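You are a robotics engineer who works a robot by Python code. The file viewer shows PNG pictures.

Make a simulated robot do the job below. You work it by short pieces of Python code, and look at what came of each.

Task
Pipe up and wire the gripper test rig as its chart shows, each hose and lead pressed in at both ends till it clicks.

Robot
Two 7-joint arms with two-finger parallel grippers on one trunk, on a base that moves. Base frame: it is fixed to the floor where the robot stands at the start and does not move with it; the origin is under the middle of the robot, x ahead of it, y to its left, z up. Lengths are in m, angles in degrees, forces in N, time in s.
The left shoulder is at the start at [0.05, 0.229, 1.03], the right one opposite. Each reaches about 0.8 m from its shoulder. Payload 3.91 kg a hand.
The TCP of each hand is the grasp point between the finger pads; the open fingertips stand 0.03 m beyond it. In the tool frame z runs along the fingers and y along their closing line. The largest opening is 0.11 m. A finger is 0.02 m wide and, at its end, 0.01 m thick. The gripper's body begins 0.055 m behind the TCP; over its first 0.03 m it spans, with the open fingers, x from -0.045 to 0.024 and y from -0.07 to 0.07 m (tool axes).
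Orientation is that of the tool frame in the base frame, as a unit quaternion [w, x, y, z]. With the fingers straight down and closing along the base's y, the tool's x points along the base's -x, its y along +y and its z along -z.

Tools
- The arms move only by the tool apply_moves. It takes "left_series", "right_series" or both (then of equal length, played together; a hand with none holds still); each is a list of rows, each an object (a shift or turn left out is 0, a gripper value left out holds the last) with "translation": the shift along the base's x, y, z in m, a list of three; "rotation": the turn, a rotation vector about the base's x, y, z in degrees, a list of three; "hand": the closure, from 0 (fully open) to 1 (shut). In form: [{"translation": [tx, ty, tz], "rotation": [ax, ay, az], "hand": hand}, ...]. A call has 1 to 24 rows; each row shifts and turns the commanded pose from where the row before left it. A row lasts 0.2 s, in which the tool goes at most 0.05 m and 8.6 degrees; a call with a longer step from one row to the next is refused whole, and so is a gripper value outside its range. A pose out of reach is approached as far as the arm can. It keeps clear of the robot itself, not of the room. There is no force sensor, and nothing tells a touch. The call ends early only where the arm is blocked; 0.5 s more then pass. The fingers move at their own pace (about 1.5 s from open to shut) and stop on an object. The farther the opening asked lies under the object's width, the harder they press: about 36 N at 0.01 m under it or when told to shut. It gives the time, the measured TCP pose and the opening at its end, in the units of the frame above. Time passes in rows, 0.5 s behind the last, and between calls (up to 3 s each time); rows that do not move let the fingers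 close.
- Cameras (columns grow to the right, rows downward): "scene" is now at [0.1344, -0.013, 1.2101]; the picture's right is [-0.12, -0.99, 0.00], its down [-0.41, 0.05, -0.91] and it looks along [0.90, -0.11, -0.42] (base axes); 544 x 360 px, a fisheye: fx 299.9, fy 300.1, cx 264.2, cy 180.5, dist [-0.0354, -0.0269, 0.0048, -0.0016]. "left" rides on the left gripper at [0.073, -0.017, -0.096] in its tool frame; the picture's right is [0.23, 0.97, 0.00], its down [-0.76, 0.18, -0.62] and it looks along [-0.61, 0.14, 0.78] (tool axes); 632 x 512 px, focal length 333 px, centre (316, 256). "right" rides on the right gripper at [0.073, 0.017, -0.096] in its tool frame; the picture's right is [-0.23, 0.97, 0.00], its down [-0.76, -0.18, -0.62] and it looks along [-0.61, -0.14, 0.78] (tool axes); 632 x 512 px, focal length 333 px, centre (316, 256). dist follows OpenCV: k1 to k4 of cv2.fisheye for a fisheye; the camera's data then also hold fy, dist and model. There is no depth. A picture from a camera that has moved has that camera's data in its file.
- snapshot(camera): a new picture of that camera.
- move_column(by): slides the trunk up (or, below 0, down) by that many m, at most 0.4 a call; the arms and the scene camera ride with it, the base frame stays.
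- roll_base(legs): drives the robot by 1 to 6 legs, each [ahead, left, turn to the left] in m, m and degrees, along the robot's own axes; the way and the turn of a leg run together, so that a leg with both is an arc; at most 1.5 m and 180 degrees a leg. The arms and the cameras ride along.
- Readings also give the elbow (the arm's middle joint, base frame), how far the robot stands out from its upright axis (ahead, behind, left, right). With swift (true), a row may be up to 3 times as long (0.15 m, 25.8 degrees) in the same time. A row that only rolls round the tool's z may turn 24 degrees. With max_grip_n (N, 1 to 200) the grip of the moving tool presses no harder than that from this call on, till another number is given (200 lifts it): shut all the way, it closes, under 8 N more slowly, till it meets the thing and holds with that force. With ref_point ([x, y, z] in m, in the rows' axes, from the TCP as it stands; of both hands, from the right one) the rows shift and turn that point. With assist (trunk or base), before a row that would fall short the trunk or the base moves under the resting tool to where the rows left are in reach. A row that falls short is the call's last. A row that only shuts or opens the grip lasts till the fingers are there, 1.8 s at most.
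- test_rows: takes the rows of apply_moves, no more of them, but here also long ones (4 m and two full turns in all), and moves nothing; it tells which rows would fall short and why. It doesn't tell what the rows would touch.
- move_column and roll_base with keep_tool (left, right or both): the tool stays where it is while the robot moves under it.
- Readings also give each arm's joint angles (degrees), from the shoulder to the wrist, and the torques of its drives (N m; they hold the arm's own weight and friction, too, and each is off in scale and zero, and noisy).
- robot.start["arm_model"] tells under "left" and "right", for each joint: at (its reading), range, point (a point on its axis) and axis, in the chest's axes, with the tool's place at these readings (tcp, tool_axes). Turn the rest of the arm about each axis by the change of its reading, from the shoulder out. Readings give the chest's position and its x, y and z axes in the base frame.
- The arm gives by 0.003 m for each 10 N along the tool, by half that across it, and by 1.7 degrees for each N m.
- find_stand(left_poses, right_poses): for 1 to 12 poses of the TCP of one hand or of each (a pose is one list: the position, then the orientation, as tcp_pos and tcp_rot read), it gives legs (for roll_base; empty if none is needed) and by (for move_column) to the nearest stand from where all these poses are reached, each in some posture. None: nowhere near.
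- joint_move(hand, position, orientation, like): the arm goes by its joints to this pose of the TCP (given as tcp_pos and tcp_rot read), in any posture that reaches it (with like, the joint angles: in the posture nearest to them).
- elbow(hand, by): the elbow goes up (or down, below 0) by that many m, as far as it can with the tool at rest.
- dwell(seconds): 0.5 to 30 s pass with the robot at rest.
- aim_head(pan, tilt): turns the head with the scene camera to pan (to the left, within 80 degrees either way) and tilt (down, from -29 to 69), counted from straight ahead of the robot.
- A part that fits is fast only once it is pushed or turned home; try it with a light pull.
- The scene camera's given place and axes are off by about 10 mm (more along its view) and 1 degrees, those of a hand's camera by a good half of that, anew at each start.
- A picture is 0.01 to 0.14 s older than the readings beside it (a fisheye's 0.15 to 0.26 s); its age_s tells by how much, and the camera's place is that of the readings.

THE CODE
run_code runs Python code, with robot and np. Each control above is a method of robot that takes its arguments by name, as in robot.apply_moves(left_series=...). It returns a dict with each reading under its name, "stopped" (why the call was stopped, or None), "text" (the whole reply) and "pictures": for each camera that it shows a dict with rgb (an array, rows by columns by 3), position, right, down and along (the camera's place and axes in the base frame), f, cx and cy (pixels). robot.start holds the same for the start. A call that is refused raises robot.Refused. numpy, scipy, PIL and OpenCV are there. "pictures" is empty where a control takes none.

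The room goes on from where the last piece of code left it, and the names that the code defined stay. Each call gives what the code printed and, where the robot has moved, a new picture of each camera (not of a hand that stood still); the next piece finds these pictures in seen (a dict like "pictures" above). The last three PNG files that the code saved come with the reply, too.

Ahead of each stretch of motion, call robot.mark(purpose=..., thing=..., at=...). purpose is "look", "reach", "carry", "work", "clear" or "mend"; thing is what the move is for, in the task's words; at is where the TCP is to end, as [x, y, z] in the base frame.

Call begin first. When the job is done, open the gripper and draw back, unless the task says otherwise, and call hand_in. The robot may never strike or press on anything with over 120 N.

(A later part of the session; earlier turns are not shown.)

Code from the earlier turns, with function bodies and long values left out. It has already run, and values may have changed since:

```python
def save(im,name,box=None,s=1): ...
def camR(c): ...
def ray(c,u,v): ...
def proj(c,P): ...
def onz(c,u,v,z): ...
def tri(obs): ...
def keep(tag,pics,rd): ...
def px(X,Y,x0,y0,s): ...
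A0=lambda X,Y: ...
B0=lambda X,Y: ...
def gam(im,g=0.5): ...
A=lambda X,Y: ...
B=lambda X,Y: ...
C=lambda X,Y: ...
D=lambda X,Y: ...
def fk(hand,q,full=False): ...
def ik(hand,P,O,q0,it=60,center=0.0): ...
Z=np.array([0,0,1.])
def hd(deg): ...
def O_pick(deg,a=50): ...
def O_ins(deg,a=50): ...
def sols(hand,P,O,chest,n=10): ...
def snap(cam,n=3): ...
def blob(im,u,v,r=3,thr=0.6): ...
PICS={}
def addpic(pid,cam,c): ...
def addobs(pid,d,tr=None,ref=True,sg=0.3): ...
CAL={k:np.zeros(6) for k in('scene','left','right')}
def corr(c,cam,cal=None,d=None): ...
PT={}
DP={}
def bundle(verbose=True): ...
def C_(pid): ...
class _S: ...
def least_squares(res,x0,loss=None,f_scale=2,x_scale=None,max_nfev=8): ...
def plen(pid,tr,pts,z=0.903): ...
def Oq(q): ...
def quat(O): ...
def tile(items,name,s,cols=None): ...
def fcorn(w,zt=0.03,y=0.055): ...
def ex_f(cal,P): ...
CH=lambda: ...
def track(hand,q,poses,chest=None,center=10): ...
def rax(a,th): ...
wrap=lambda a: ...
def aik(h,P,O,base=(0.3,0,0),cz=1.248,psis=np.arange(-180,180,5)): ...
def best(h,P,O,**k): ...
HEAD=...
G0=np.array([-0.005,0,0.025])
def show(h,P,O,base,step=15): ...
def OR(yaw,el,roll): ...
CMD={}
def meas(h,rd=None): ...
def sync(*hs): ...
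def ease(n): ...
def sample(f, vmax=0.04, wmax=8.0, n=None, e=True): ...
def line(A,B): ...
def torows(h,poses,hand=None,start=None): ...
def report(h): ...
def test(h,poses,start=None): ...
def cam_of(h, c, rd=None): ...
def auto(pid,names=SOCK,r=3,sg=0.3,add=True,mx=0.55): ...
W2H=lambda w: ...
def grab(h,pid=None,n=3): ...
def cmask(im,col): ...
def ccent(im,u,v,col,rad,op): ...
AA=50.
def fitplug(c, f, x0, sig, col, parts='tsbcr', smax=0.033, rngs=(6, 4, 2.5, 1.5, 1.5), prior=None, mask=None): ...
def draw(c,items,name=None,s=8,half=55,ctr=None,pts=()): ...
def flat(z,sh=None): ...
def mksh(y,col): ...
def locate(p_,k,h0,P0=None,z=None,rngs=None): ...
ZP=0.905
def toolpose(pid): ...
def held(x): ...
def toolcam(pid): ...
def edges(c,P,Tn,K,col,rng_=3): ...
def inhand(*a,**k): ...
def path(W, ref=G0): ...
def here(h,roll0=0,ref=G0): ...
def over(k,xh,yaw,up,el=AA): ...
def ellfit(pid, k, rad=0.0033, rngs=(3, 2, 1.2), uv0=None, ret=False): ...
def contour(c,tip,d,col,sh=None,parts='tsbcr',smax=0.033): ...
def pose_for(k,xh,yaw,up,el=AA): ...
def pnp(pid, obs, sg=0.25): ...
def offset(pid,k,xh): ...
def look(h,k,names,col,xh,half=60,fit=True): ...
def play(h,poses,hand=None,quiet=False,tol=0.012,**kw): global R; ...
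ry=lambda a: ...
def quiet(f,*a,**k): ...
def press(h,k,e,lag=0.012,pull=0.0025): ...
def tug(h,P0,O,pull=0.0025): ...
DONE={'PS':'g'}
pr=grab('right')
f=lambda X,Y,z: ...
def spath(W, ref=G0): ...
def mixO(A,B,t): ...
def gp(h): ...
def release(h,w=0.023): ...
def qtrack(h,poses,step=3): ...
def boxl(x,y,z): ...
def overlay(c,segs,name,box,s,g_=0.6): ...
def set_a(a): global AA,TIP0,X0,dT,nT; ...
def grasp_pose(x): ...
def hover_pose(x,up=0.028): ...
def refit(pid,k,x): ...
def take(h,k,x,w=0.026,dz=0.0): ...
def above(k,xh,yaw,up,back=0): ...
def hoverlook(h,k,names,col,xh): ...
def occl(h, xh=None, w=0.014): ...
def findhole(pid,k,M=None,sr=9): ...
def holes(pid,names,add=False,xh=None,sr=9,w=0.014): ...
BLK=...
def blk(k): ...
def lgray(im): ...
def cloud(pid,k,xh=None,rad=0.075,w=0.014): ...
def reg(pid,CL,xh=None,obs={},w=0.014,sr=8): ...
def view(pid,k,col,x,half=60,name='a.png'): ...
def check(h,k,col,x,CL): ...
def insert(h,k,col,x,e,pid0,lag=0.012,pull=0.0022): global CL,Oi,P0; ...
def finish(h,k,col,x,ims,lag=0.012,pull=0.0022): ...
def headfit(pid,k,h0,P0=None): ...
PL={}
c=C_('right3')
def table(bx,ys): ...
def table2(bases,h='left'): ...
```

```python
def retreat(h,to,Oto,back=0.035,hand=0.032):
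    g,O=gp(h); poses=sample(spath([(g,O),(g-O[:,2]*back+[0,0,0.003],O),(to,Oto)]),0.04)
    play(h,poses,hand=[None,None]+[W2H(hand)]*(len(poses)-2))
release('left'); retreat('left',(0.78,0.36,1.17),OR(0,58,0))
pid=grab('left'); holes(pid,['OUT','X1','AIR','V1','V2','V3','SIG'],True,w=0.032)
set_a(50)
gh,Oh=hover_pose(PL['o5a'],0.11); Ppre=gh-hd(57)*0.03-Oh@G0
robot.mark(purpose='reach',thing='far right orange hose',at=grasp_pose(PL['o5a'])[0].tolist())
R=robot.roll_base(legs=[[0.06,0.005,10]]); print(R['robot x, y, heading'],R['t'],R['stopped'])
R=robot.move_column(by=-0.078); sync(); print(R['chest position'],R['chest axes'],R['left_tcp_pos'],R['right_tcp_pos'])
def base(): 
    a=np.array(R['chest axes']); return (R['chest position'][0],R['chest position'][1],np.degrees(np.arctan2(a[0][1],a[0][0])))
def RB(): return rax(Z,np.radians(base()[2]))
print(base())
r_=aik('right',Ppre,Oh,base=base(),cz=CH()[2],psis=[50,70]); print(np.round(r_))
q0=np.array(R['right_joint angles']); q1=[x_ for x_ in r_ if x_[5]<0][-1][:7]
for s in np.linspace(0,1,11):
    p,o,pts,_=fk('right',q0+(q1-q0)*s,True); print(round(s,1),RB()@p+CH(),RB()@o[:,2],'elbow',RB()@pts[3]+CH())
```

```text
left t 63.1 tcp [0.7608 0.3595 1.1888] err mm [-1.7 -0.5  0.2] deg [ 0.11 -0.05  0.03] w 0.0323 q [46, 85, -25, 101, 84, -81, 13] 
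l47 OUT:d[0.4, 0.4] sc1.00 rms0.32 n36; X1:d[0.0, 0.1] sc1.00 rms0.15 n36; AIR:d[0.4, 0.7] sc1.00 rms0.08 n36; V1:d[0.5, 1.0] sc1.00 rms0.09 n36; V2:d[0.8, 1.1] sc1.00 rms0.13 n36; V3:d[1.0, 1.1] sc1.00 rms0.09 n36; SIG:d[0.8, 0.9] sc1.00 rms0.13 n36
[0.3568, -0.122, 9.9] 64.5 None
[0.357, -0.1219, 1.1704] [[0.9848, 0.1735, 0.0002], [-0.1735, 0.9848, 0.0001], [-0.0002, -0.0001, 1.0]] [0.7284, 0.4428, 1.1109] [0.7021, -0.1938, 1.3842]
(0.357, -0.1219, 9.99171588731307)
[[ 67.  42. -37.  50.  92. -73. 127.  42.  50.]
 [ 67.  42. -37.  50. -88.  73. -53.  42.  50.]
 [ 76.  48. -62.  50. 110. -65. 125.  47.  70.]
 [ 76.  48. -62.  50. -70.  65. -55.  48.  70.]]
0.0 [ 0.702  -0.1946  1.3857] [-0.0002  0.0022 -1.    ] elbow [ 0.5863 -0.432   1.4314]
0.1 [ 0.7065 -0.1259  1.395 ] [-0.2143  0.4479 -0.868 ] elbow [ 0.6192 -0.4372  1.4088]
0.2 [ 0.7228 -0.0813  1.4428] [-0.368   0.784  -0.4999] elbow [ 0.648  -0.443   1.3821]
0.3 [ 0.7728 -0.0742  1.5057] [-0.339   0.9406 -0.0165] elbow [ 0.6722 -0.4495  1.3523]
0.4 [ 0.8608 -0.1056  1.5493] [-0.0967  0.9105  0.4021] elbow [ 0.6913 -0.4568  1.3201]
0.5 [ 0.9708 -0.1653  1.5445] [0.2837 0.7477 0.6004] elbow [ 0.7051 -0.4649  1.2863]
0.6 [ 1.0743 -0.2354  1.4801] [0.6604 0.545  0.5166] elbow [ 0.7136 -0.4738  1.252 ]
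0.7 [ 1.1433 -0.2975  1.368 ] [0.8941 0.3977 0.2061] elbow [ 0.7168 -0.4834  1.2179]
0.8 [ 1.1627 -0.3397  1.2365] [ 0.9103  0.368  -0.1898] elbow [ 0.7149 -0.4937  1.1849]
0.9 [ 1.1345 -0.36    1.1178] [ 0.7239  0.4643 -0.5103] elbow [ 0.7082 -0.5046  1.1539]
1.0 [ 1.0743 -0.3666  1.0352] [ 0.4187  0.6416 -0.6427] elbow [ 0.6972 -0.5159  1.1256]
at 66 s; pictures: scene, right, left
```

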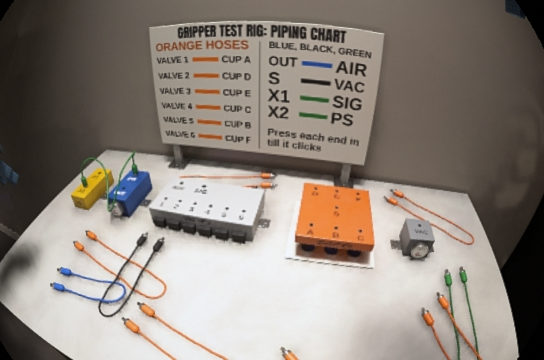

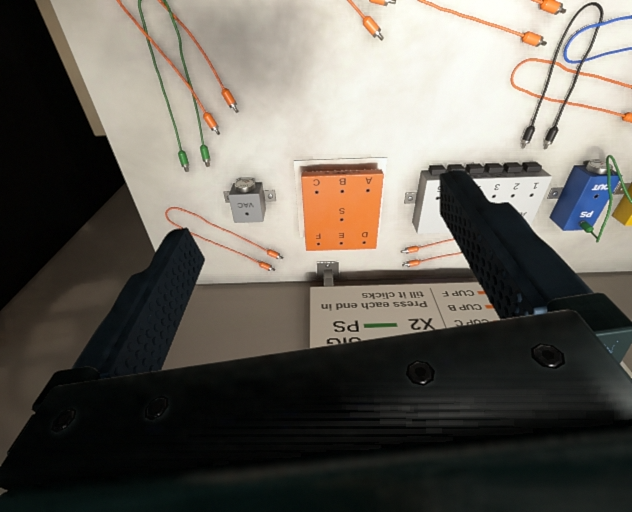

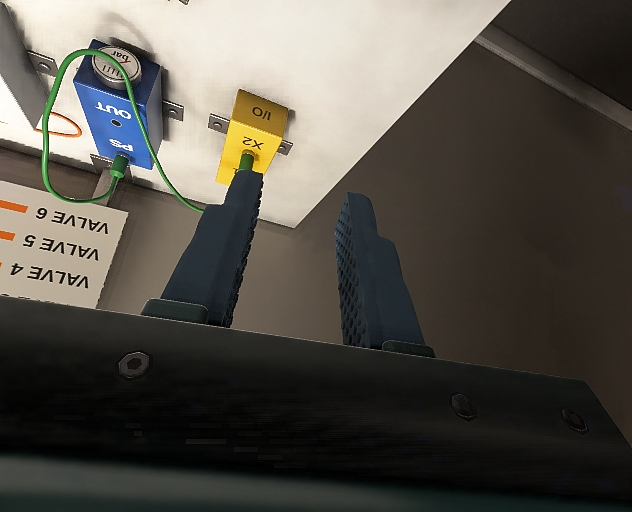

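```python
pr=grab('right'); ob=holes(pr,['A','B','C','D','E','F','S','VAC','V1','V2','V3','AIR','SIG'],True,sr=3,w=0.11)
for k in('o5a','o5b'):
    x_,info,c,col=locate(pr,k,PL[k][2],np.r_[PL[k][:2],ZP]); print(k,x_,info['rms'])
def simj(h,q1,n=8):
    q0=np.array(R[h+'_joint angles'])
    for s in np.linspace(0,1,n+1):
        p,o,pts,_=fk(h,q0+(q1-q0)*s,True); print(round(s,2),'tip',RB()@(p+o[:,2]*0.03)+CH(),'cam',RB()@(p+o@[0.085,0,-0.11])+CH(),'elbow',RB()@pts[3]+CH())
Ow=OR(45,45,180); Pw=np.array([0.88,-0.37,1.12])
r_=aik('right',Pw,Ow,base=base(),cz=CH()[2],psis=[70,85]); print(np.round(r_)); q1=[x_ for x_ in r_ if x_[5]<0][0][:7]; simj('right',q1)
```

```text
r48 A:d[0.1, -0.1] sc0.94 rms0.70 n36 BAD; B:d[0.2, 0.1] sc0.91 rms0.66 n36 BAD; C:d[0.3, 0.2] sc0.90 rms0.64 n36 BAD; D:d[0.2, -0.0] sc0.90 rms0.36 n36; E:d[0.3, -0.1] sc0.94 rms0.29 n36; F:d[0.4, -0.1] sc0.90 rms0.20 n36; S:d[0.2, -0.0] sc0.92 rms0.40 n36; VAC:d[0.5, 0.2] sc0.93 rms0.22 n36; V1:d[-0.1, -0.3] sc0.96 rms0.17 n36; V2:none; V3:none; AIR:none; SIG:none
o5a [ 1.1006 -0.3262 56.0959] 0.18
o5b [ 1.0677 -0.3037 56.529 ] 0.19
[[  45.   78.  -24.  113.  -85.   69.   -5.   31.   70.]
 [ 126.   84. -113.  113.  -76.   56.   -8.   31.   85.]
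 [ -54.   96.   67.  113.  -76.   56.   -8.   12.   85.]]
Traceback (most recent call last):
  File "code68", line 10, in <module>
    r_=aik('right',Pw,Ow,base=base(),cz=CH()[2],psis=[70,85]); print(np.round(r_)); q1=[x_ for x_ in r_ if x_[5]<0][0][:7]; simj('right',q1)
                                                                                       ~~~~~~~~~~~~~~~~~~~~~~~~~~~~^^^
IndexError: list index out of range
at 66 s; pictures: none, as the robot has not moved
```

```python
Ow=OR(25,55,70); Pw=np.array([0.90,-0.36,1.13])
r_=aik('right',Pw,Ow,base=base(),cz=CH()[2],psis=[55,70]); print(np.round(r_)); q1=[x_ for x_ in r_ if x_[5]<0][0][:7]; simj('right',q1)
def track(hand,q,poses,center=10):
    out=[]; Rb=RB()
    for P,O in poses:
        q,e=ik(hand,Rb.T@(np.array(P)-CH()),Rb.T@O,q,it=25,center=center); out.append((np.round(q).astype(int).tolist(),round(e,4)))
    return out
gh,Oh=hover_pose(PL['o5a'])
poses=sample(spath([(Pw+Ow@G0,Ow),(gh+[-0.025,-0.03,0.08],mixO(Ow,Oh,0.92)),(gh,Oh)]),0.035)
for x_ in track('right',q1,poses)[::2]: print(x_)
```

```text
[[  58.   60.  -25.  111.   72.  -96.   90.   19.   55.]
 [  58.   60.  -25.  111. -108.   96.  -90.   19.   55.]
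 [  75.   70.  -50.  111.   81.  -84.   93.   31.   70.]
 [  75.   70.  -50.  111.  -99.   84.  -87.   31.   70.]]
0.0 tip [ 0.702  -0.1945  1.3557] cam [ 0.6183 -0.2093  1.4957] elbow [ 0.5863 -0.432   1.4314]
0.12 tip [ 0.6852 -0.086   1.3554] cam [ 0.6384 -0.1547  1.4965] elbow [ 0.6338 -0.4448  1.394 ]
0.25 tip [ 0.6788 -0.0281  1.4246] cam [ 0.6906 -0.1416  1.5421] elbow [ 0.67   -0.4594  1.3487]
0.38 tip [ 0.7314 -0.0342  1.508 ] cam [ 0.793  -0.178   1.5564] elbow [ 0.6935 -0.4758  1.2987]
0.5 tip [ 0.8374 -0.0881  1.5393] cam [ 0.8943 -0.2332  1.4888] elbow [ 0.7037 -0.494   1.2478]
0.62 tip [ 0.9485 -0.1614  1.4861] cam [ 0.9312 -0.2748  1.3692] elbow [ 0.7012 -0.5135  1.1994]
0.75 tip [ 1.0113 -0.2321  1.3648] cam [ 0.8967 -0.2963  1.2669] elbow [ 0.6874 -0.5338  1.1569]
0.88 tip [ 0.998  -0.2937  1.2216] cam [ 0.835  -0.3091  1.2176] elbow [ 0.6645 -0.5544  1.1229]
1.0 tip [ 0.9154 -0.3527  1.1052] cam [ 0.7873 -0.3244  1.2032] elbow [ 0.6356 -0.5744  1.0995]
([67, 65, -39, 108, 78, -89, 93], 0.0)
([77, 64, -53, 96, 85, -82, 101], 0.0)
([81, 61, -59, 85, 91, -78, 107], 0.0)
([79, 57, -60, 74, 96, -74, 113], 0.0)
([76, 53, -57, 64, 99, -71, 118], 0.0)
([71, 47, -51, 53, 100, -69, 122], 0.0)
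([65, 39, -44, 43, 97, -65, 119], 0.0)
at 66 s; pictures: none, as the robot has not moved
```

```python
PL['o5b']=np.array([1.0675,-0.304,56.0]); gh,Oh=hover_pose(PL['o5b'])
robot.mark(purpose='reach',thing='far right orange hose, first plug',at=grasp_pose(PL['o5b'])[0].tolist())
R=robot.joint_move(hand='right',position=Pw.tolist(),orientation=quat(Ow),like=[66,65,-37,111,77,-90,91]); CMD['right']=(Pw,Ow); report('right')
pid=grab('right'); holes(pid,['A','B','C','D','E','F','S','VAC'],True,w=0.11); pa=pid
poses=sample(spath([(Pw+Ow@G0,Ow),(gh+[-0.02,-0.025,0.075],mixO(Ow,Oh,0.92)),(gh,Oh)]),0.035)
play('right',poses,hand=W2H(0.032))
pid=grab('right'); x,info=refit(pid,'o5b',PL['o5b']); save(PICS[pa]['c']['rgb'],'b.png')
```

```text
right t 71.8 tcp [ 0.8998 -0.3607  1.1292] err mm [-0.2 -0.7 -0.8] deg [ 0.33 -0.25  0.01] w 0.1101 q [64, 66, -35, 111, 77, -90, 91] 
r49 A:none; B:none; C:none; D:none; E:none; F:none; S:none; VAC:d[1.2, 1.3] sc0.95 rms0.30 n36
right t 75.2 tcp [ 1.0591 -0.3167  0.953 ] err mm [ 1.   1.2 -0.2] deg [-0.22 -0.06 -0.18] w 0.0319 q [52, 38, -30, 60, 84, -65, 131] 
o5b [ 1.0673 -0.3032 55.0108] rms 0.22 n 71.0
at 75 s; pictures: scene, right, a.png, b.png
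```

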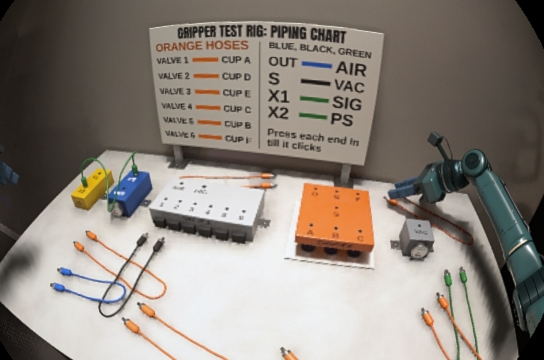

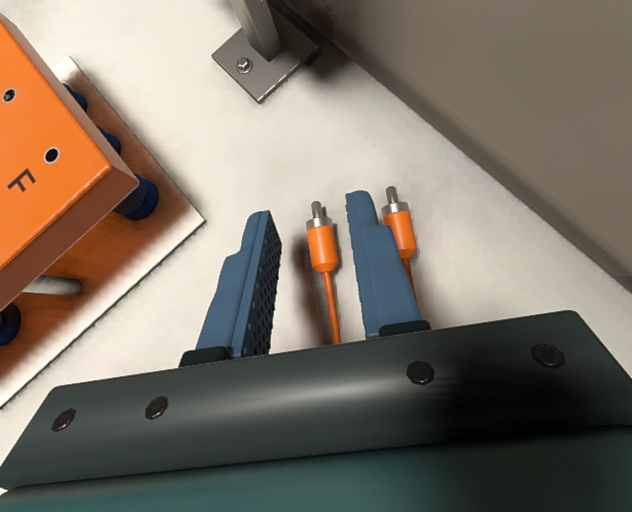

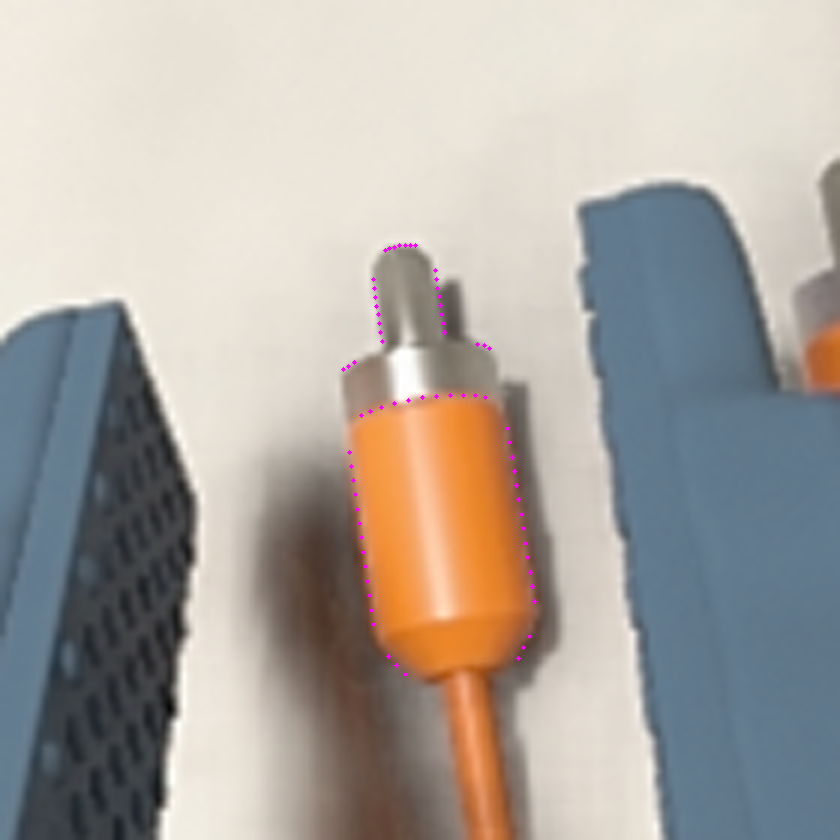

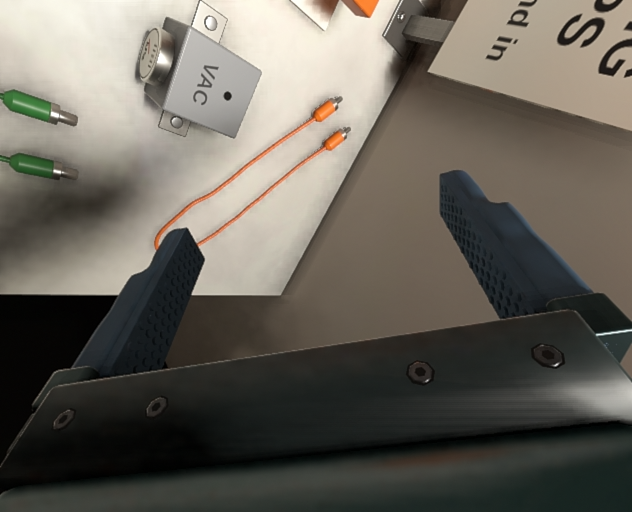

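```python
holes(pid,['E','F'],True,w=0.032); sd=quiet(bundle); print(CAL['right'],PT['F'],sd['F']); x,info=refit(pid,'o5b',x)
def gcloud(h,w=0.03):
    sy=1 if h=='right' else -1; G_=lambda xs,ys,zs:np.array([[a,b_,c_] for a in xs for b_ in ys for c_ in zs]); ls=np.linspace
    return dict(fing=G_((-.01,.01),[s*(w/2+t) for s in(-1,1) for t in(0,.009)],ls(-.05,.03,9)),
      rail=G_((-.025,0,.025),ls(-.055,.055,9),(-.055,-.085,-.11)),bump=G_((-.045,),ls(-.028,.028,5),(-.055,-.085,-.11)),
      cam=G_((.068,.085,.102),sy*0.017+ls(-.018,.018,3),(-.085,-.105,-.128)),
      wrist=np.array([[.045*np.cos(a),.045*np.sin(a),z] for a in ls(0,6.28,9) for z in(-.12,-.16,-.2)]))
def obstacles():
    o={k:((v[0][0],v[1][0],0.8),(v[0][1],v[1][1],PT[v[2]][2])) for k,v in BLK.items()}
    o.update(sol=((0.88,0.005,0.8),(0.9,0.21,0.925)),gB=((0.888,0.285,0.8),(0.903,0.326,0.945)),gW=((0.885,-0.347,0.8),(0.9,-0.307,0.945)),chart=((1.115,-0.232,0.96),(1.2,0.31,1.3)),wall=((1.175,-1,0),(1.3,1,2)),table=((0.525,-0.58,0.8),(1.18,0.59,0.898)))
    for k in DONE: o['plug'+k]=(PT[k]-[.007,.007,0],PT[k]+[.007,.007,.03])
    return o
def clear(h,poses,w=0.03,thr=0.012,skip=()):
    out={}; GC=gcloud(h,w); ob=obstacles()
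    for i,(P,O) in enumerate(poses):
        for n,Q in GC.items():
            X=P+Q@O.T
            for k,(lo,hi) in ob.items():
                if k in skip: continue
                d=np.maximum(np.array(lo)-X,X-np.array(hi)); dd=np.where((d>0).any(1),np.linalg.norm(np.maximum(d,0),axis=1),d.max(1)).min()
                if dd<thr and dd<out.get((n,k),(9,))[0]: out[(n,k)]=(dd,i)
    print('near:',{k:(round(v[0]*1e3,1),v[1]) for k,v in out.items()},'of',len(poses))
xh=take('right','o5b',x)
g,O=gp('right'); gi,Oi=above('F',xh,12,0.004)
W=[(g,O),(g+[-0.008,-0.004,0.06],mixO(O,Oi,0.08)),((1.03,-0.265,1.03),mixO(O,Oi,0.55)),above('F',xh,12,0.032,0.008),(gi,Oi)]
poses=sample(spath(W),0.04); qtrack('right',poses,4); clear('right',poses,0.014)
```

```text
r50 E:d[0.4, 0.1] sc0.91 rms0.30 n36; F:d[-0.3, -0.8] sc0.95 rms0.30 n36
[ 0.0008 -0.0042 -0.0016  0.0001  0.0074  0.0049] [ 1.0094 -0.2007  0.9583] [0.0005 0.0004 0.0005]
o5b [ 1.0674 -0.3034 55.0161] rms 0.21 n 71.0
right t 77.1 tcp [ 1.0576 -0.3157  0.9269] err mm [-0.2  1.5  1.7] deg [ 0.29 -0.2   0.15] w 0.0128 q [50, 38, -30, 59, 84, -62, 129] 
r51 in hand d,y,n mm [ 42.46  -0.11 -22.13] yaw,pitch [ 0.04 -0.31] rms 0.14 38.2
nominal [ 43.3   0.  -20.2]
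([60, 42, -36, 66, 81, -74, 119], 0.0)
([72, 45, -53, 72, 81, -76, 101], 0.0)
([81, 45, -68, 81, 77, -74, 86], 0.0)
([85, 45, -77, 91, 67, -73, 72], 0.0)
([84, 43, -81, 98, 53, -71, 56], 0.0)
([81, 42, -81, 96, 51, -69, 56], 0.0)
near: {} of 21
at 77 s; pictures: scene, right, a.png
```

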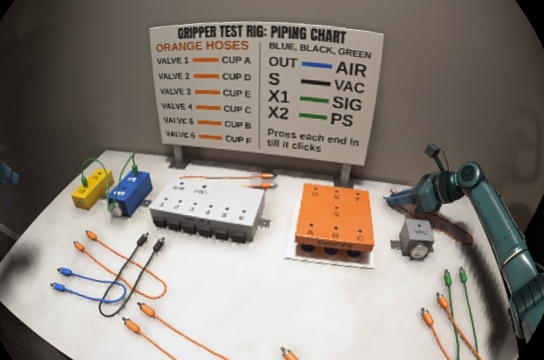

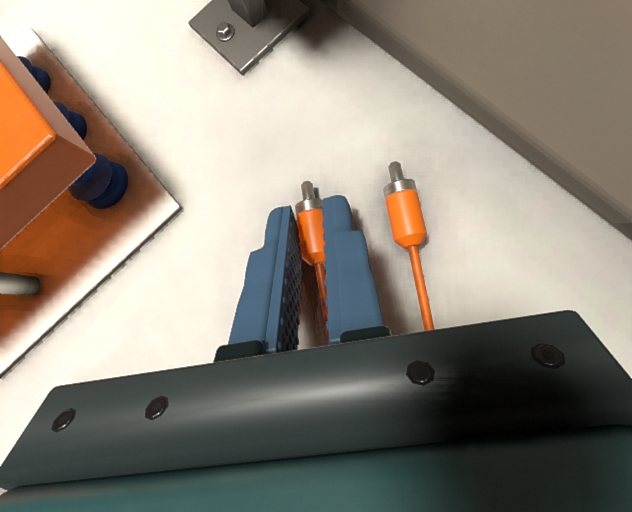

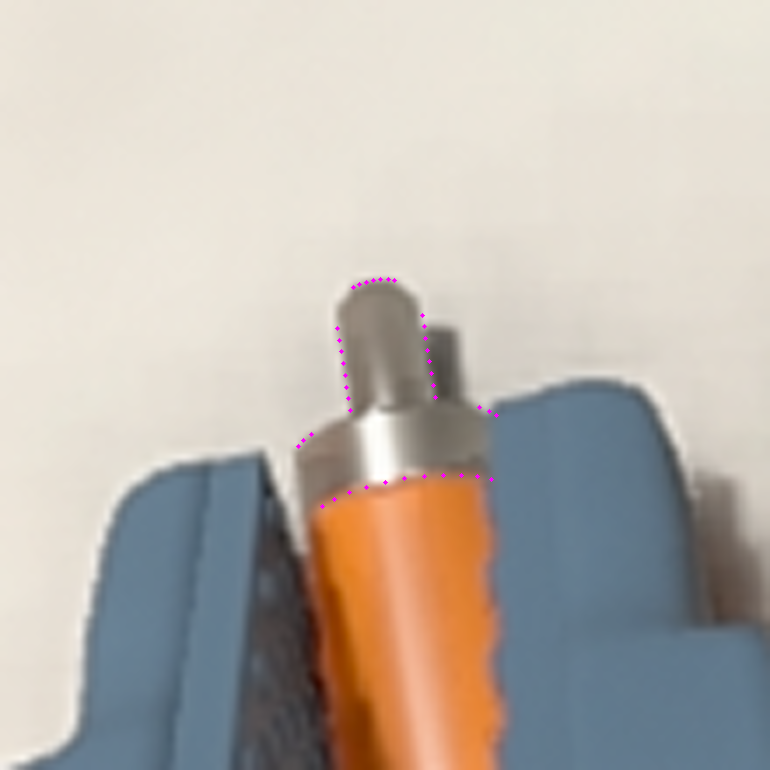

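```python
def ncontact(): return -0.0093*np.sin(np.radians(AA))-0.03*np.cos(np.radians(AA))+0.0051
xh[2]=0.5*(xh[2]+ncontact())
def hoverlook(h,k,names,col,xh,add=True,parts='tsc'):
    pid=grab(h); x=inhand(pid,col,xh,sig=(.003,.001,.0001,1,0.1),parts=parts,rngs=(2.5,1.6,1.2))
    ob=holes(pid,[n for n in names if n not in DONE],add,x)
    if add: quiet(bundle)
    else: pnp(pid,ob)
    print('dp',np.round(DP[pid][:3]*1e3,1),{n:np.round(proj(C_(pid),PT[n])-ob[n],1).tolist() for n in ob})
    e=offset(pid,k,x); view(pid,k,col,x); return pid,x,e
robot.mark(purpose='carry',thing='orange hose to cup F',at=poses[-1][0].tolist())
play('right',poses)
pid,x,e=hoverlook('right','F',['F','E','D','S','B','A','VAC'],'o',xh)
```

```text
right t 81.7 tcp [ 0.9888 -0.204   1.0053] err mm [1.1 1.2 0.5] deg [-0.04  0.03 -0.16] w 0.0128 q [71, 40, -67, 96, 46, -76, 51] 
r52 in hand d,y,n mm [ 42.    -0.01 -21.72] yaw,pitch [ 1.16 -0.3 ] rms 0.27 31.1
r52 F:d[1.2, 3.9] sc0.43 rms0.40 n25; E:d[1.1, 3.8] sc0.83 rms0.43 n36 BAD; D:d[0.4, 3.5] sc0.79 rms0.38 n36; S:d[0.7, 6.7] sc0.89 rms0.27 n36; B:none; A:none; VAC:none
dp [-0.9 -0.3 -1.1] {'F': [-0.0, -0.0], 'D': [0.0, 0.1], 'S': [-0.0, -0.1]}
tip-hole mm [-0.21  0.64  3.57] tool-cmd [ 0.31  0.74 -0.54] axis [ 0.    0.02 -1.  ]
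at 82 s; pictures: scene, right, a.png
```

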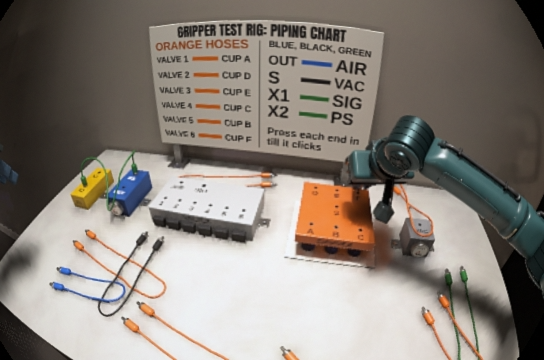

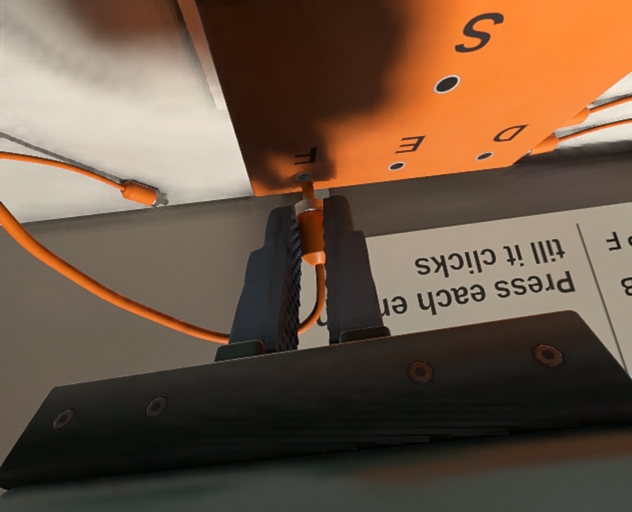

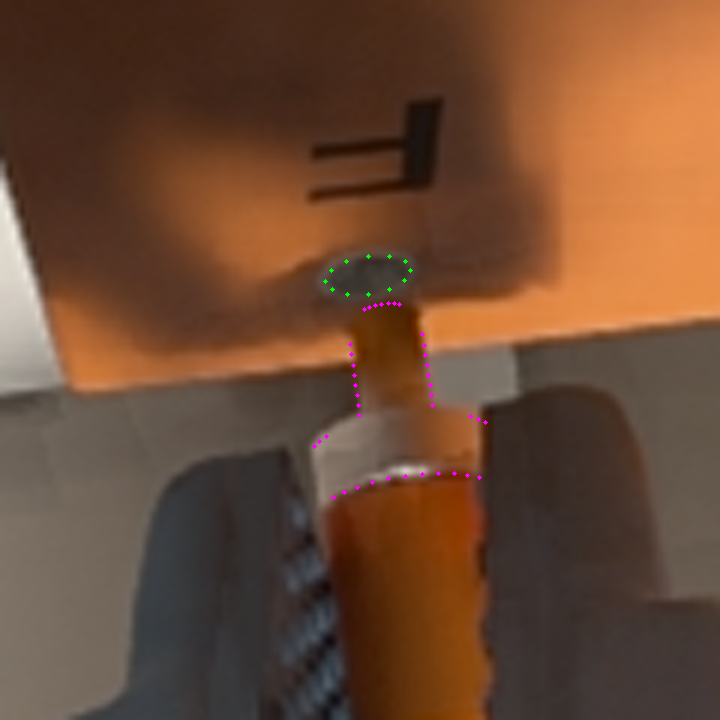

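```python
ok=insert('right','F','o',x,e,pid,lag=0.011,pull=0.002)
```

```text
right t 83.0 tcp [ 0.9877 -0.2059  0.999 ] err mm [-0.2 -0.1  3.3] deg [ 0.11 -0.78 -0.27] w 0.0128 q [70, 40, -67, 97, 45, -75, 51] 
reg [ 0.6  0.3 -1.3] [ 0.    0.06 -0.01] n 372/380 rms 0.20
slip -0.12 tip-hole mm [ 0.4   0.16 -2.8 ] tool-cmd [0.38 0.75 1.84] axis [ 0.009  0.021 -1.   ]
right t 83.9 tcp [ 0.9879 -0.2055  0.9909] err mm [-0.   0.3 10.9] deg [ 0.25 -1.46  0.09] w 0.0128 q [69, 40, -67, 96, 44, -74, 51] 
[4.7, 0.57, 0.58, 0.79, 1.41, -0.75, -0.08]
reg [ 0.2 -0.5 -0.4] [-0.01  0.01 -0.01] n 260/261 rms 0.16
slip -0.16 tip-hole mm [  0.27   0.11 -10.37] tool-cmd [0.18 0.66 9.9 ] axis [ 0.011  0.021 -1.   ]
right t 84.5 tcp [ 0.9882 -0.2058  0.9906] err mm [ 0.3 -0.  -2.4] deg [0.03 0.36 0.25] w 0.0128 q [69, 40, -67, 96, 45, -74, 50] 
[16.18, 1.76, 8.0, 1.91, -0.77, 0.05, -0.1]
reg [ 0.2 -0.3 -1. ] [-0.03  0.02 -0.  ] n 260/261 rms 0.18
slip -0.17 tip-hole mm [  0.16   0.1  -10.3 ] tool-cmd [ 0.75  0.61 -2.69] axis [-0.006  0.02  -1.   ]
HOLDS
at 85 s; pictures: scene, right, a.png
```

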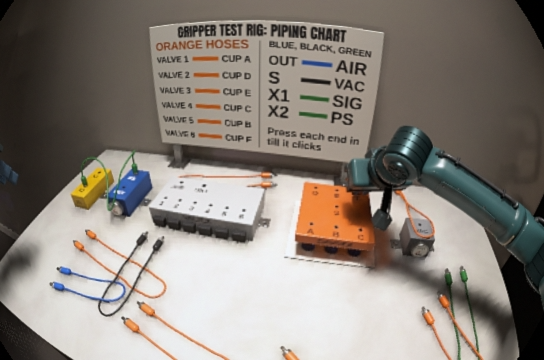

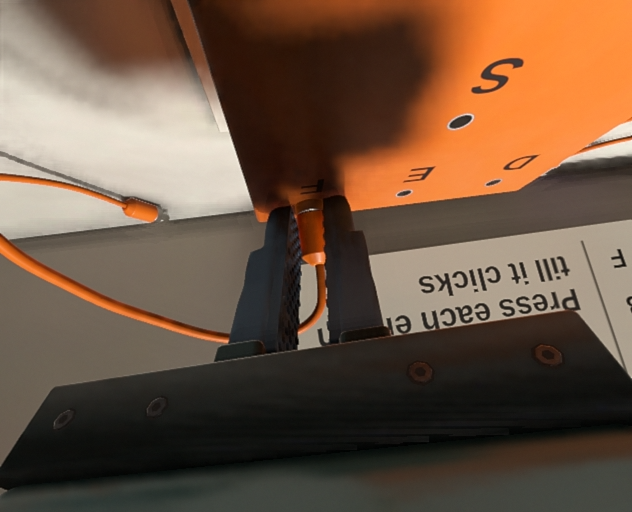

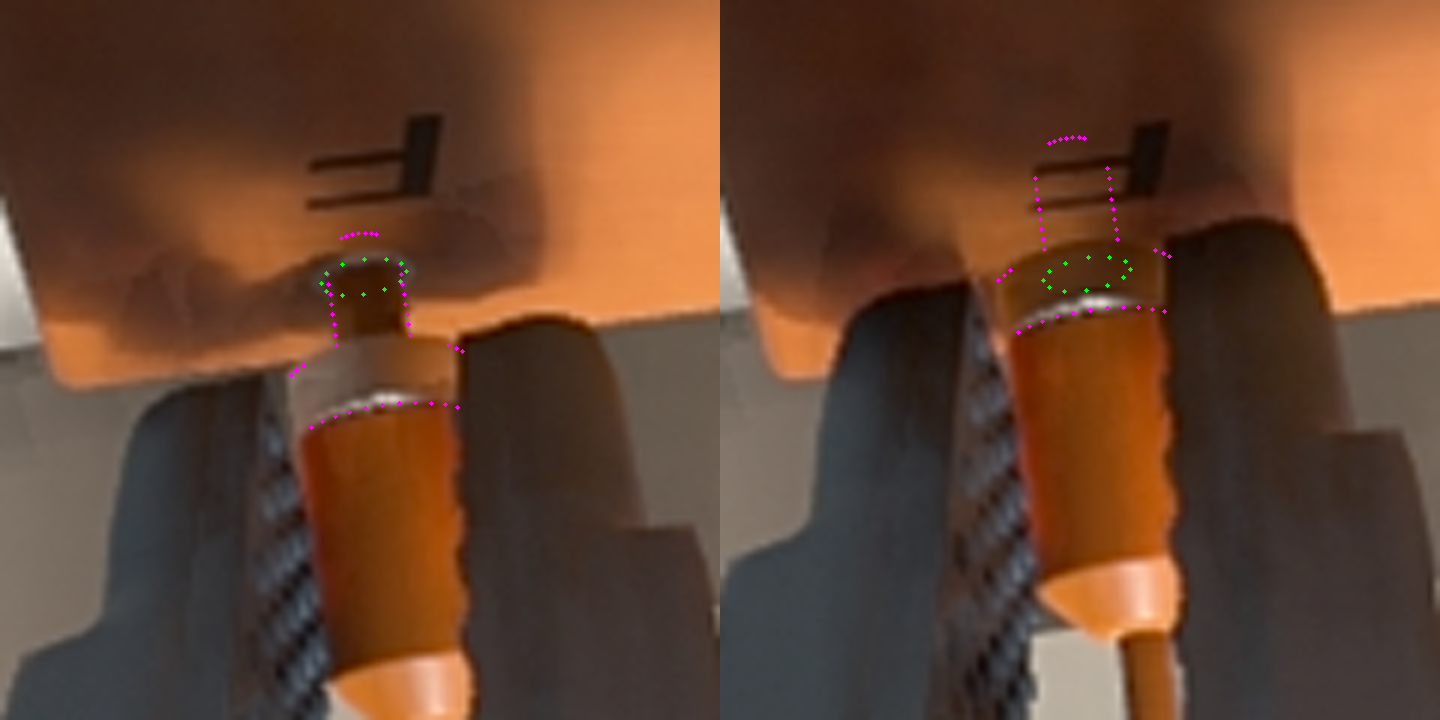

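```python
pid=list(PICS)[-1]; P_=onz(C_(pid),141,209,ZP); xg,info=headfit(pid,'o5a',56,P_); print(P_,xg,info['rms'],info['n'])
release('right'); g,O=gp('right'); gh,Oh=hover_pose(xg)
W=[(g,O),(g-O[:,2]*0.04+[0,0,0.004],O),((1.0,-0.27,1.075),mixO(O,Oh,0.35)),(gh+[-0.015,-0.02,0.085],mixO(O,Oh,0.95))]
poses=sample(spath(W),0.04); qtrack('right',poses,4); clear('right',poses,0.032)
robot.mark(purpose='reach',thing='orange hose, second plug',at=grasp_pose(xg)[0].tolist())
play('right',poses,hand=[None,None]+[W2H(0.032)]*(len(poses)-2))
pid=grab('right'); xg,info=refit(pid,'o5a',xg)
```

```text
[ 1.1117 -0.3197  0.905 ] [ 1.112  -0.3214 26.6132] 0.34 60.3
([82, 47, -71, 102, 58, -77, 69], 0.0)
([86, 52, -71, 98, 68, -74, 91], 0.0)
([83, 55, -67, 94, 72, -70, 113], 0.0)
([74, 54, -56, 88, 72, -68, 134], 0.0)
([58, 43, -30, 80, 60, -72, 151], 0.0)
([52, 16, 9, 73, 28, -84, 145], 0.0)
near: {('fing', 'plugF'): (8.6, 0)} of 23
right t 90.2 tcp [ 1.0823 -0.3477  1.0396] err mm [0.3 0.7 1.2] deg [-0.11 -0.05 -0.04] w 0.0312 q [56, 41, -28, 73, 58, -66, 164] 
o5a [ 1.1118 -0.3208 26.2526] rms 0.3 n 70.8
at 90 s; pictures: scene, right, a.png
```

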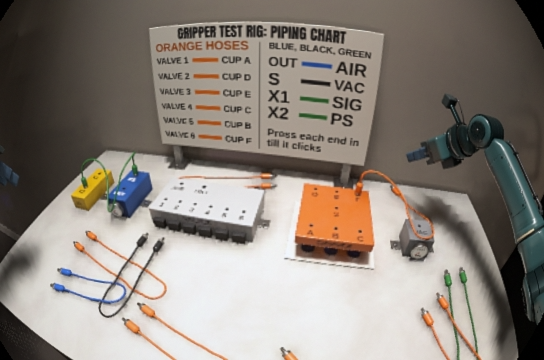

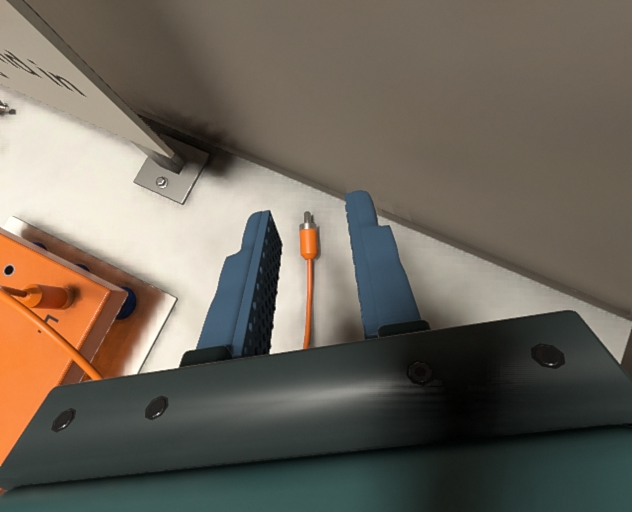

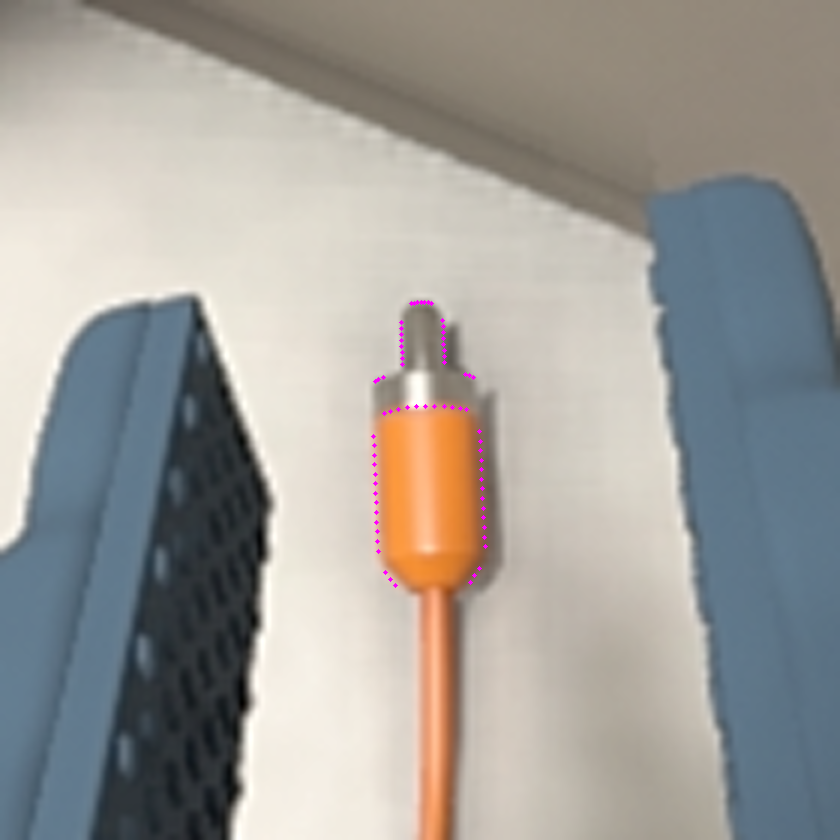

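```python
gh,Oh=hover_pose(xg); poses=sample(spath([gp('right'),(gh,Oh)]),0.035)
clear('right',poses+[grasp_pose(xg)],0.03); t=test('right',poses+[grasp_pose(xg)])
if 'every row' in t['text']:
    play('right',poses); pid=grab('right'); xg,info=refit(pid,'o5a',xg)
```

```text
near: {('fing', 'table'): (0.3, 4)} of 5
every row is in reach
right t 91.5 tcp [ 1.0963 -0.3276  0.9542] err mm [-0.5  0.6  1. ] deg [ 0.17  0.12 -0.14] w 0.0312 q [50, 34, -28, 67, 53, -56, 170] 
o5a [ 1.1102 -0.3213 26.3628] rms 0.21 n 71.5
at 91 s; pictures: scene, right, a.png
```

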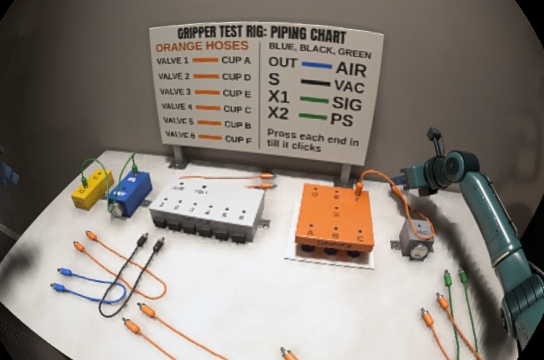

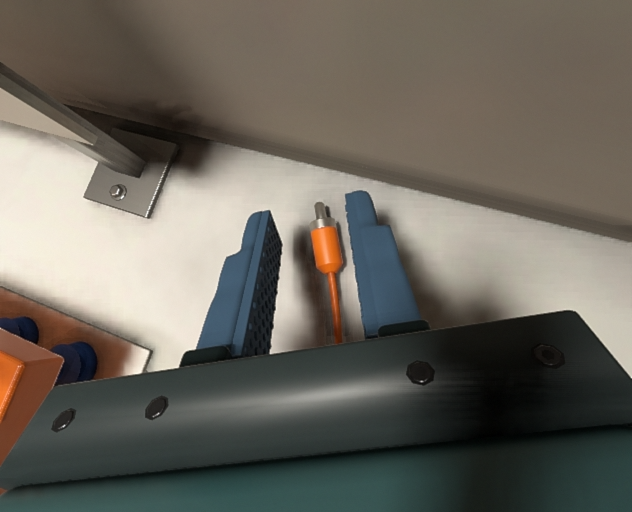

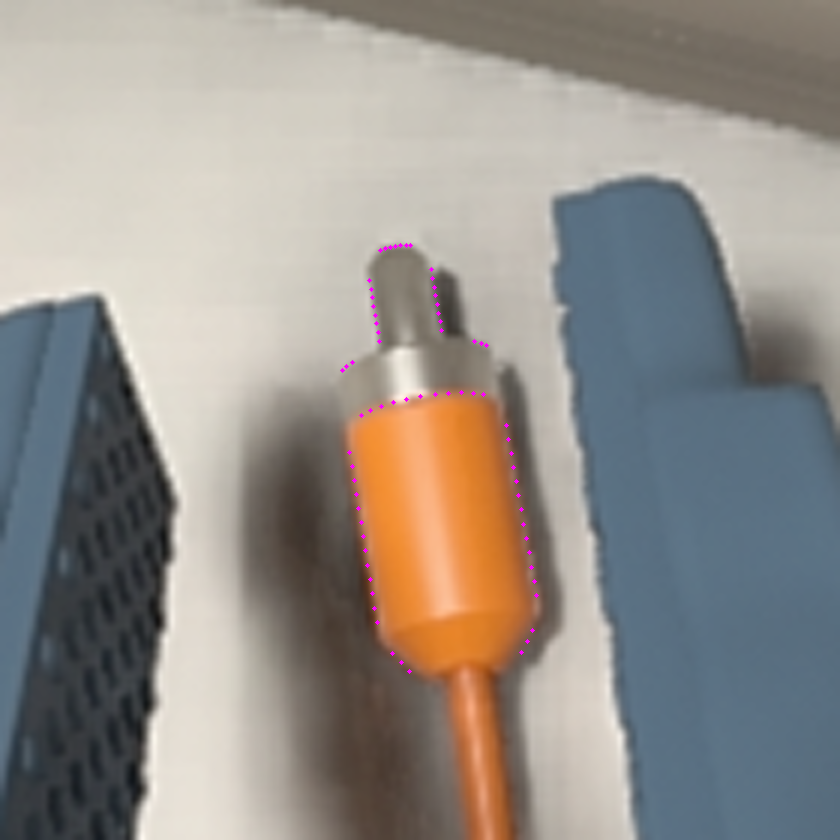

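```python
xh=take('right','o5a',xg); xh[2]=0.5*(xh[2]+ncontact())
def row(go,yaw,el,roll): return [*go,yaw,el,roll]
h0=here('right',180); YV=28
Wp=[h0,row((1.095,-0.315,0.975),26,41,172),row((1.072,-0.25,1.06),28,46,110),row((1.065,-0.13,1.065),28,50,35),row((1.045,-0.045,1.03),YV,50,3),row(above('V6',xh,YV,0.045,-0.03)[0],YV,50,0),row(above('V6',xh,YV,0.022,-0.002)[0],YV,50,0),row(above('V6',xh,YV,0.004)[0],YV,50,0)]
poses=sample(path(Wp),0.04); qtrack('right',poses,4); clear('right',poses,0.014); t=test('right',poses)
```

```text
right t 93.2 tcp [ 1.0942 -0.3266  0.9271] err mm [-1.   2.1  1.9] deg [ 0.17  0.12 -0.25] w 0.0123 q [48, 35, -29, 66, 54, -52, 169] 
r58 in hand d,y,n mm [ 44.     0.4  -21.42] yaw,pitch [1.26 0.03] rms 0.14 38.7
nominal [ 43.3   0.  -20.2]
([51, 5, 16, 77, 16, -87, 130], 0.0)
([55, 15, -2, 79, 27, -90, 115], 0.0)
([63, 28, -29, 79, 45, -83, 102], 0.0)
([75, 31, -54, 76, 57, -75, 83], 0.0)
([84, 27, -69, 72, 62, -70, 59], 0.0)
([85, 17, -76, 69, 59, -66, 38], 0.0)
([83, 14, -83, 89, 49, -73, 60], 0.0)
([81, 14, -84, 89, 47, -72, 61], 0.0)
near: {} of 29
every row is in reach
at 93 s; pictures: scene, right, a.png
```

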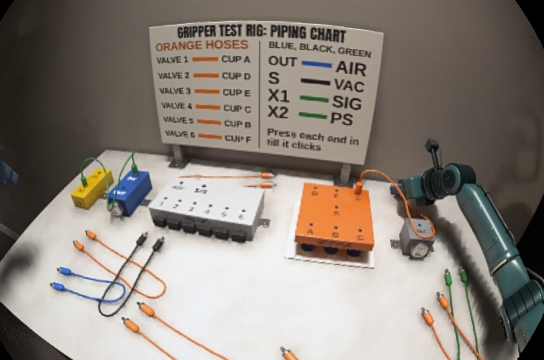

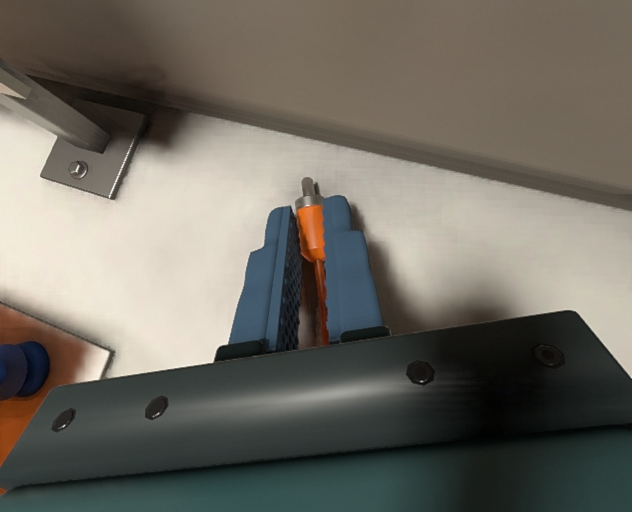

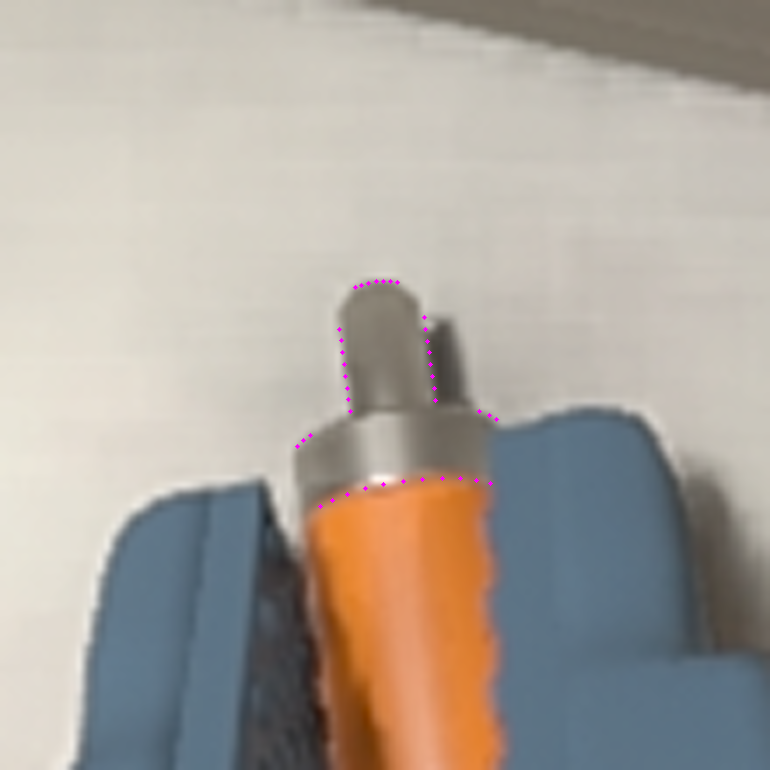

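```python
robot.mark(purpose='carry',thing='orange hose to valve 6',at=poses[-1][0].tolist())
play('right',poses[:23])
pid=grab('right'); holes(pid,['D','V6','V5','V4','V3','SIG','AIR'],True,xh)
save(snap('scene',2)[0]['rgb'],'a.png',(220,110,460,290),5)
```

```text
right t 98.2 tcp [ 1.0368 -0.0835  1.0572] err mm [ 0.1 -0.5 -0.9] deg [ 0.16 -0.2   0.24] w 0.0122 q [81, 20, -67, 70, 56, -70, 39] 
r59 D:none; V6:none; V5:none; V4:none; V3:none; SIG:none; AIR:none
at 98 s; pictures: scene, right, a.png
```

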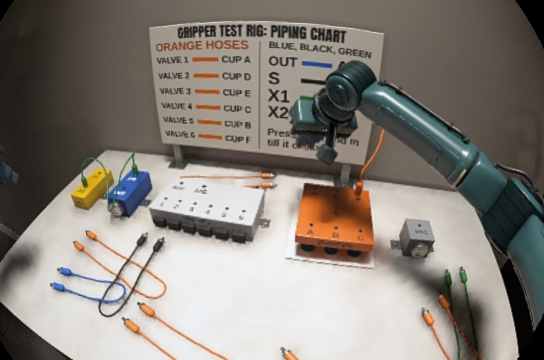

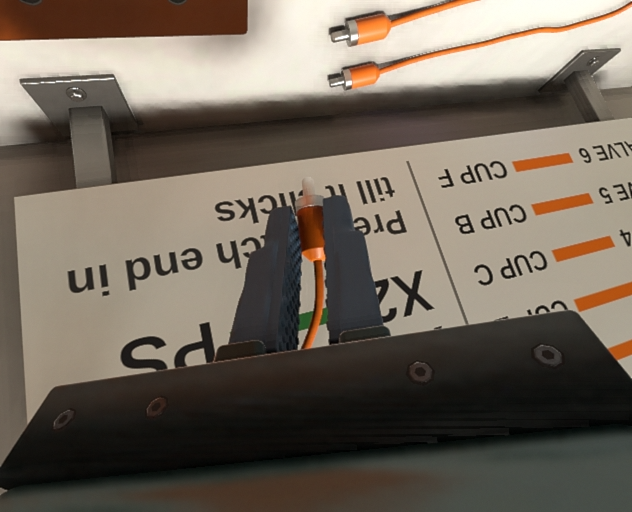

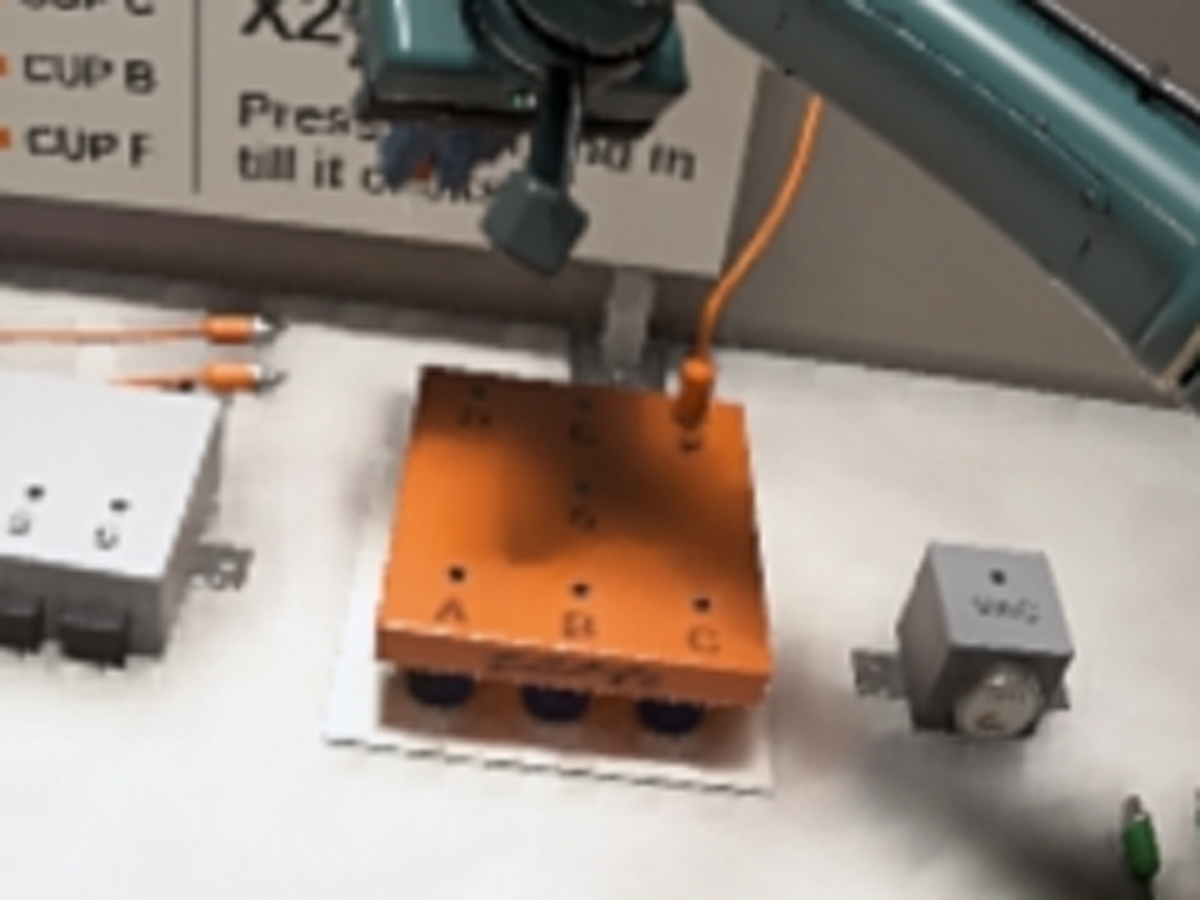

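```python
play('right',sample(path([here('right')]+Wp[4:]),0.035))
pid,x,e=hoverlook('right','V6',['V6','V5','V4','V3','V2','V1','SIG','AIR'],'o',xh)
```

```text
right t 100.3 tcp [0.9126 0.0107 0.9924] err mm [0.  0.1 0.5] deg [0.08 0.12 0.12] w 0.0122 q [76, 14, -77, 89, 43, -75, 56] 
r60 in hand d,y,n mm [ 43.88   0.42 -21.36] yaw,pitch [1.23 0.05] rms 0.2 37.3
r60 V6:d[3.2, 0.6] sc0.70 rms0.31 n31; V5:d[2.9, 0.7] sc0.96 rms0.14 n36; V4:d[2.9, 0.6] sc0.97 rms0.14 n36; V3:d[2.8, 0.6] sc0.96 rms0.23 n36; V2:d[2.5, 0.6] sc0.92 rms0.18 n36; V1:d[2.1, 0.7] sc0.87 rms0.23 n36; SIG:d[2.2, 0.3] sc0.91 rms0.23 n36; AIR:d[2.1, 0.4] sc0.82 rms0.17 n36
dp [ 0.2 -1.  -0.4] {'V6': [-0.0, 0.0], 'V5': [0.0, -0.0], 'V4': [-0.0, -0.0], 'V3': [-0.1, -0.0], 'V2': [0.0, -0.0], 'V1': [0.1, -0.1], 'SIG': [-0.1, 0.1], 'AIR': [-0.1, 0.0]}
tip-hole mm [ 0.29 -1.    4.13] tool-cmd [ 0.24 -0.94  0.23] axis [-0.013  0.018 -1.   ]
at 101 s; pictures: scene, right, a.png
```

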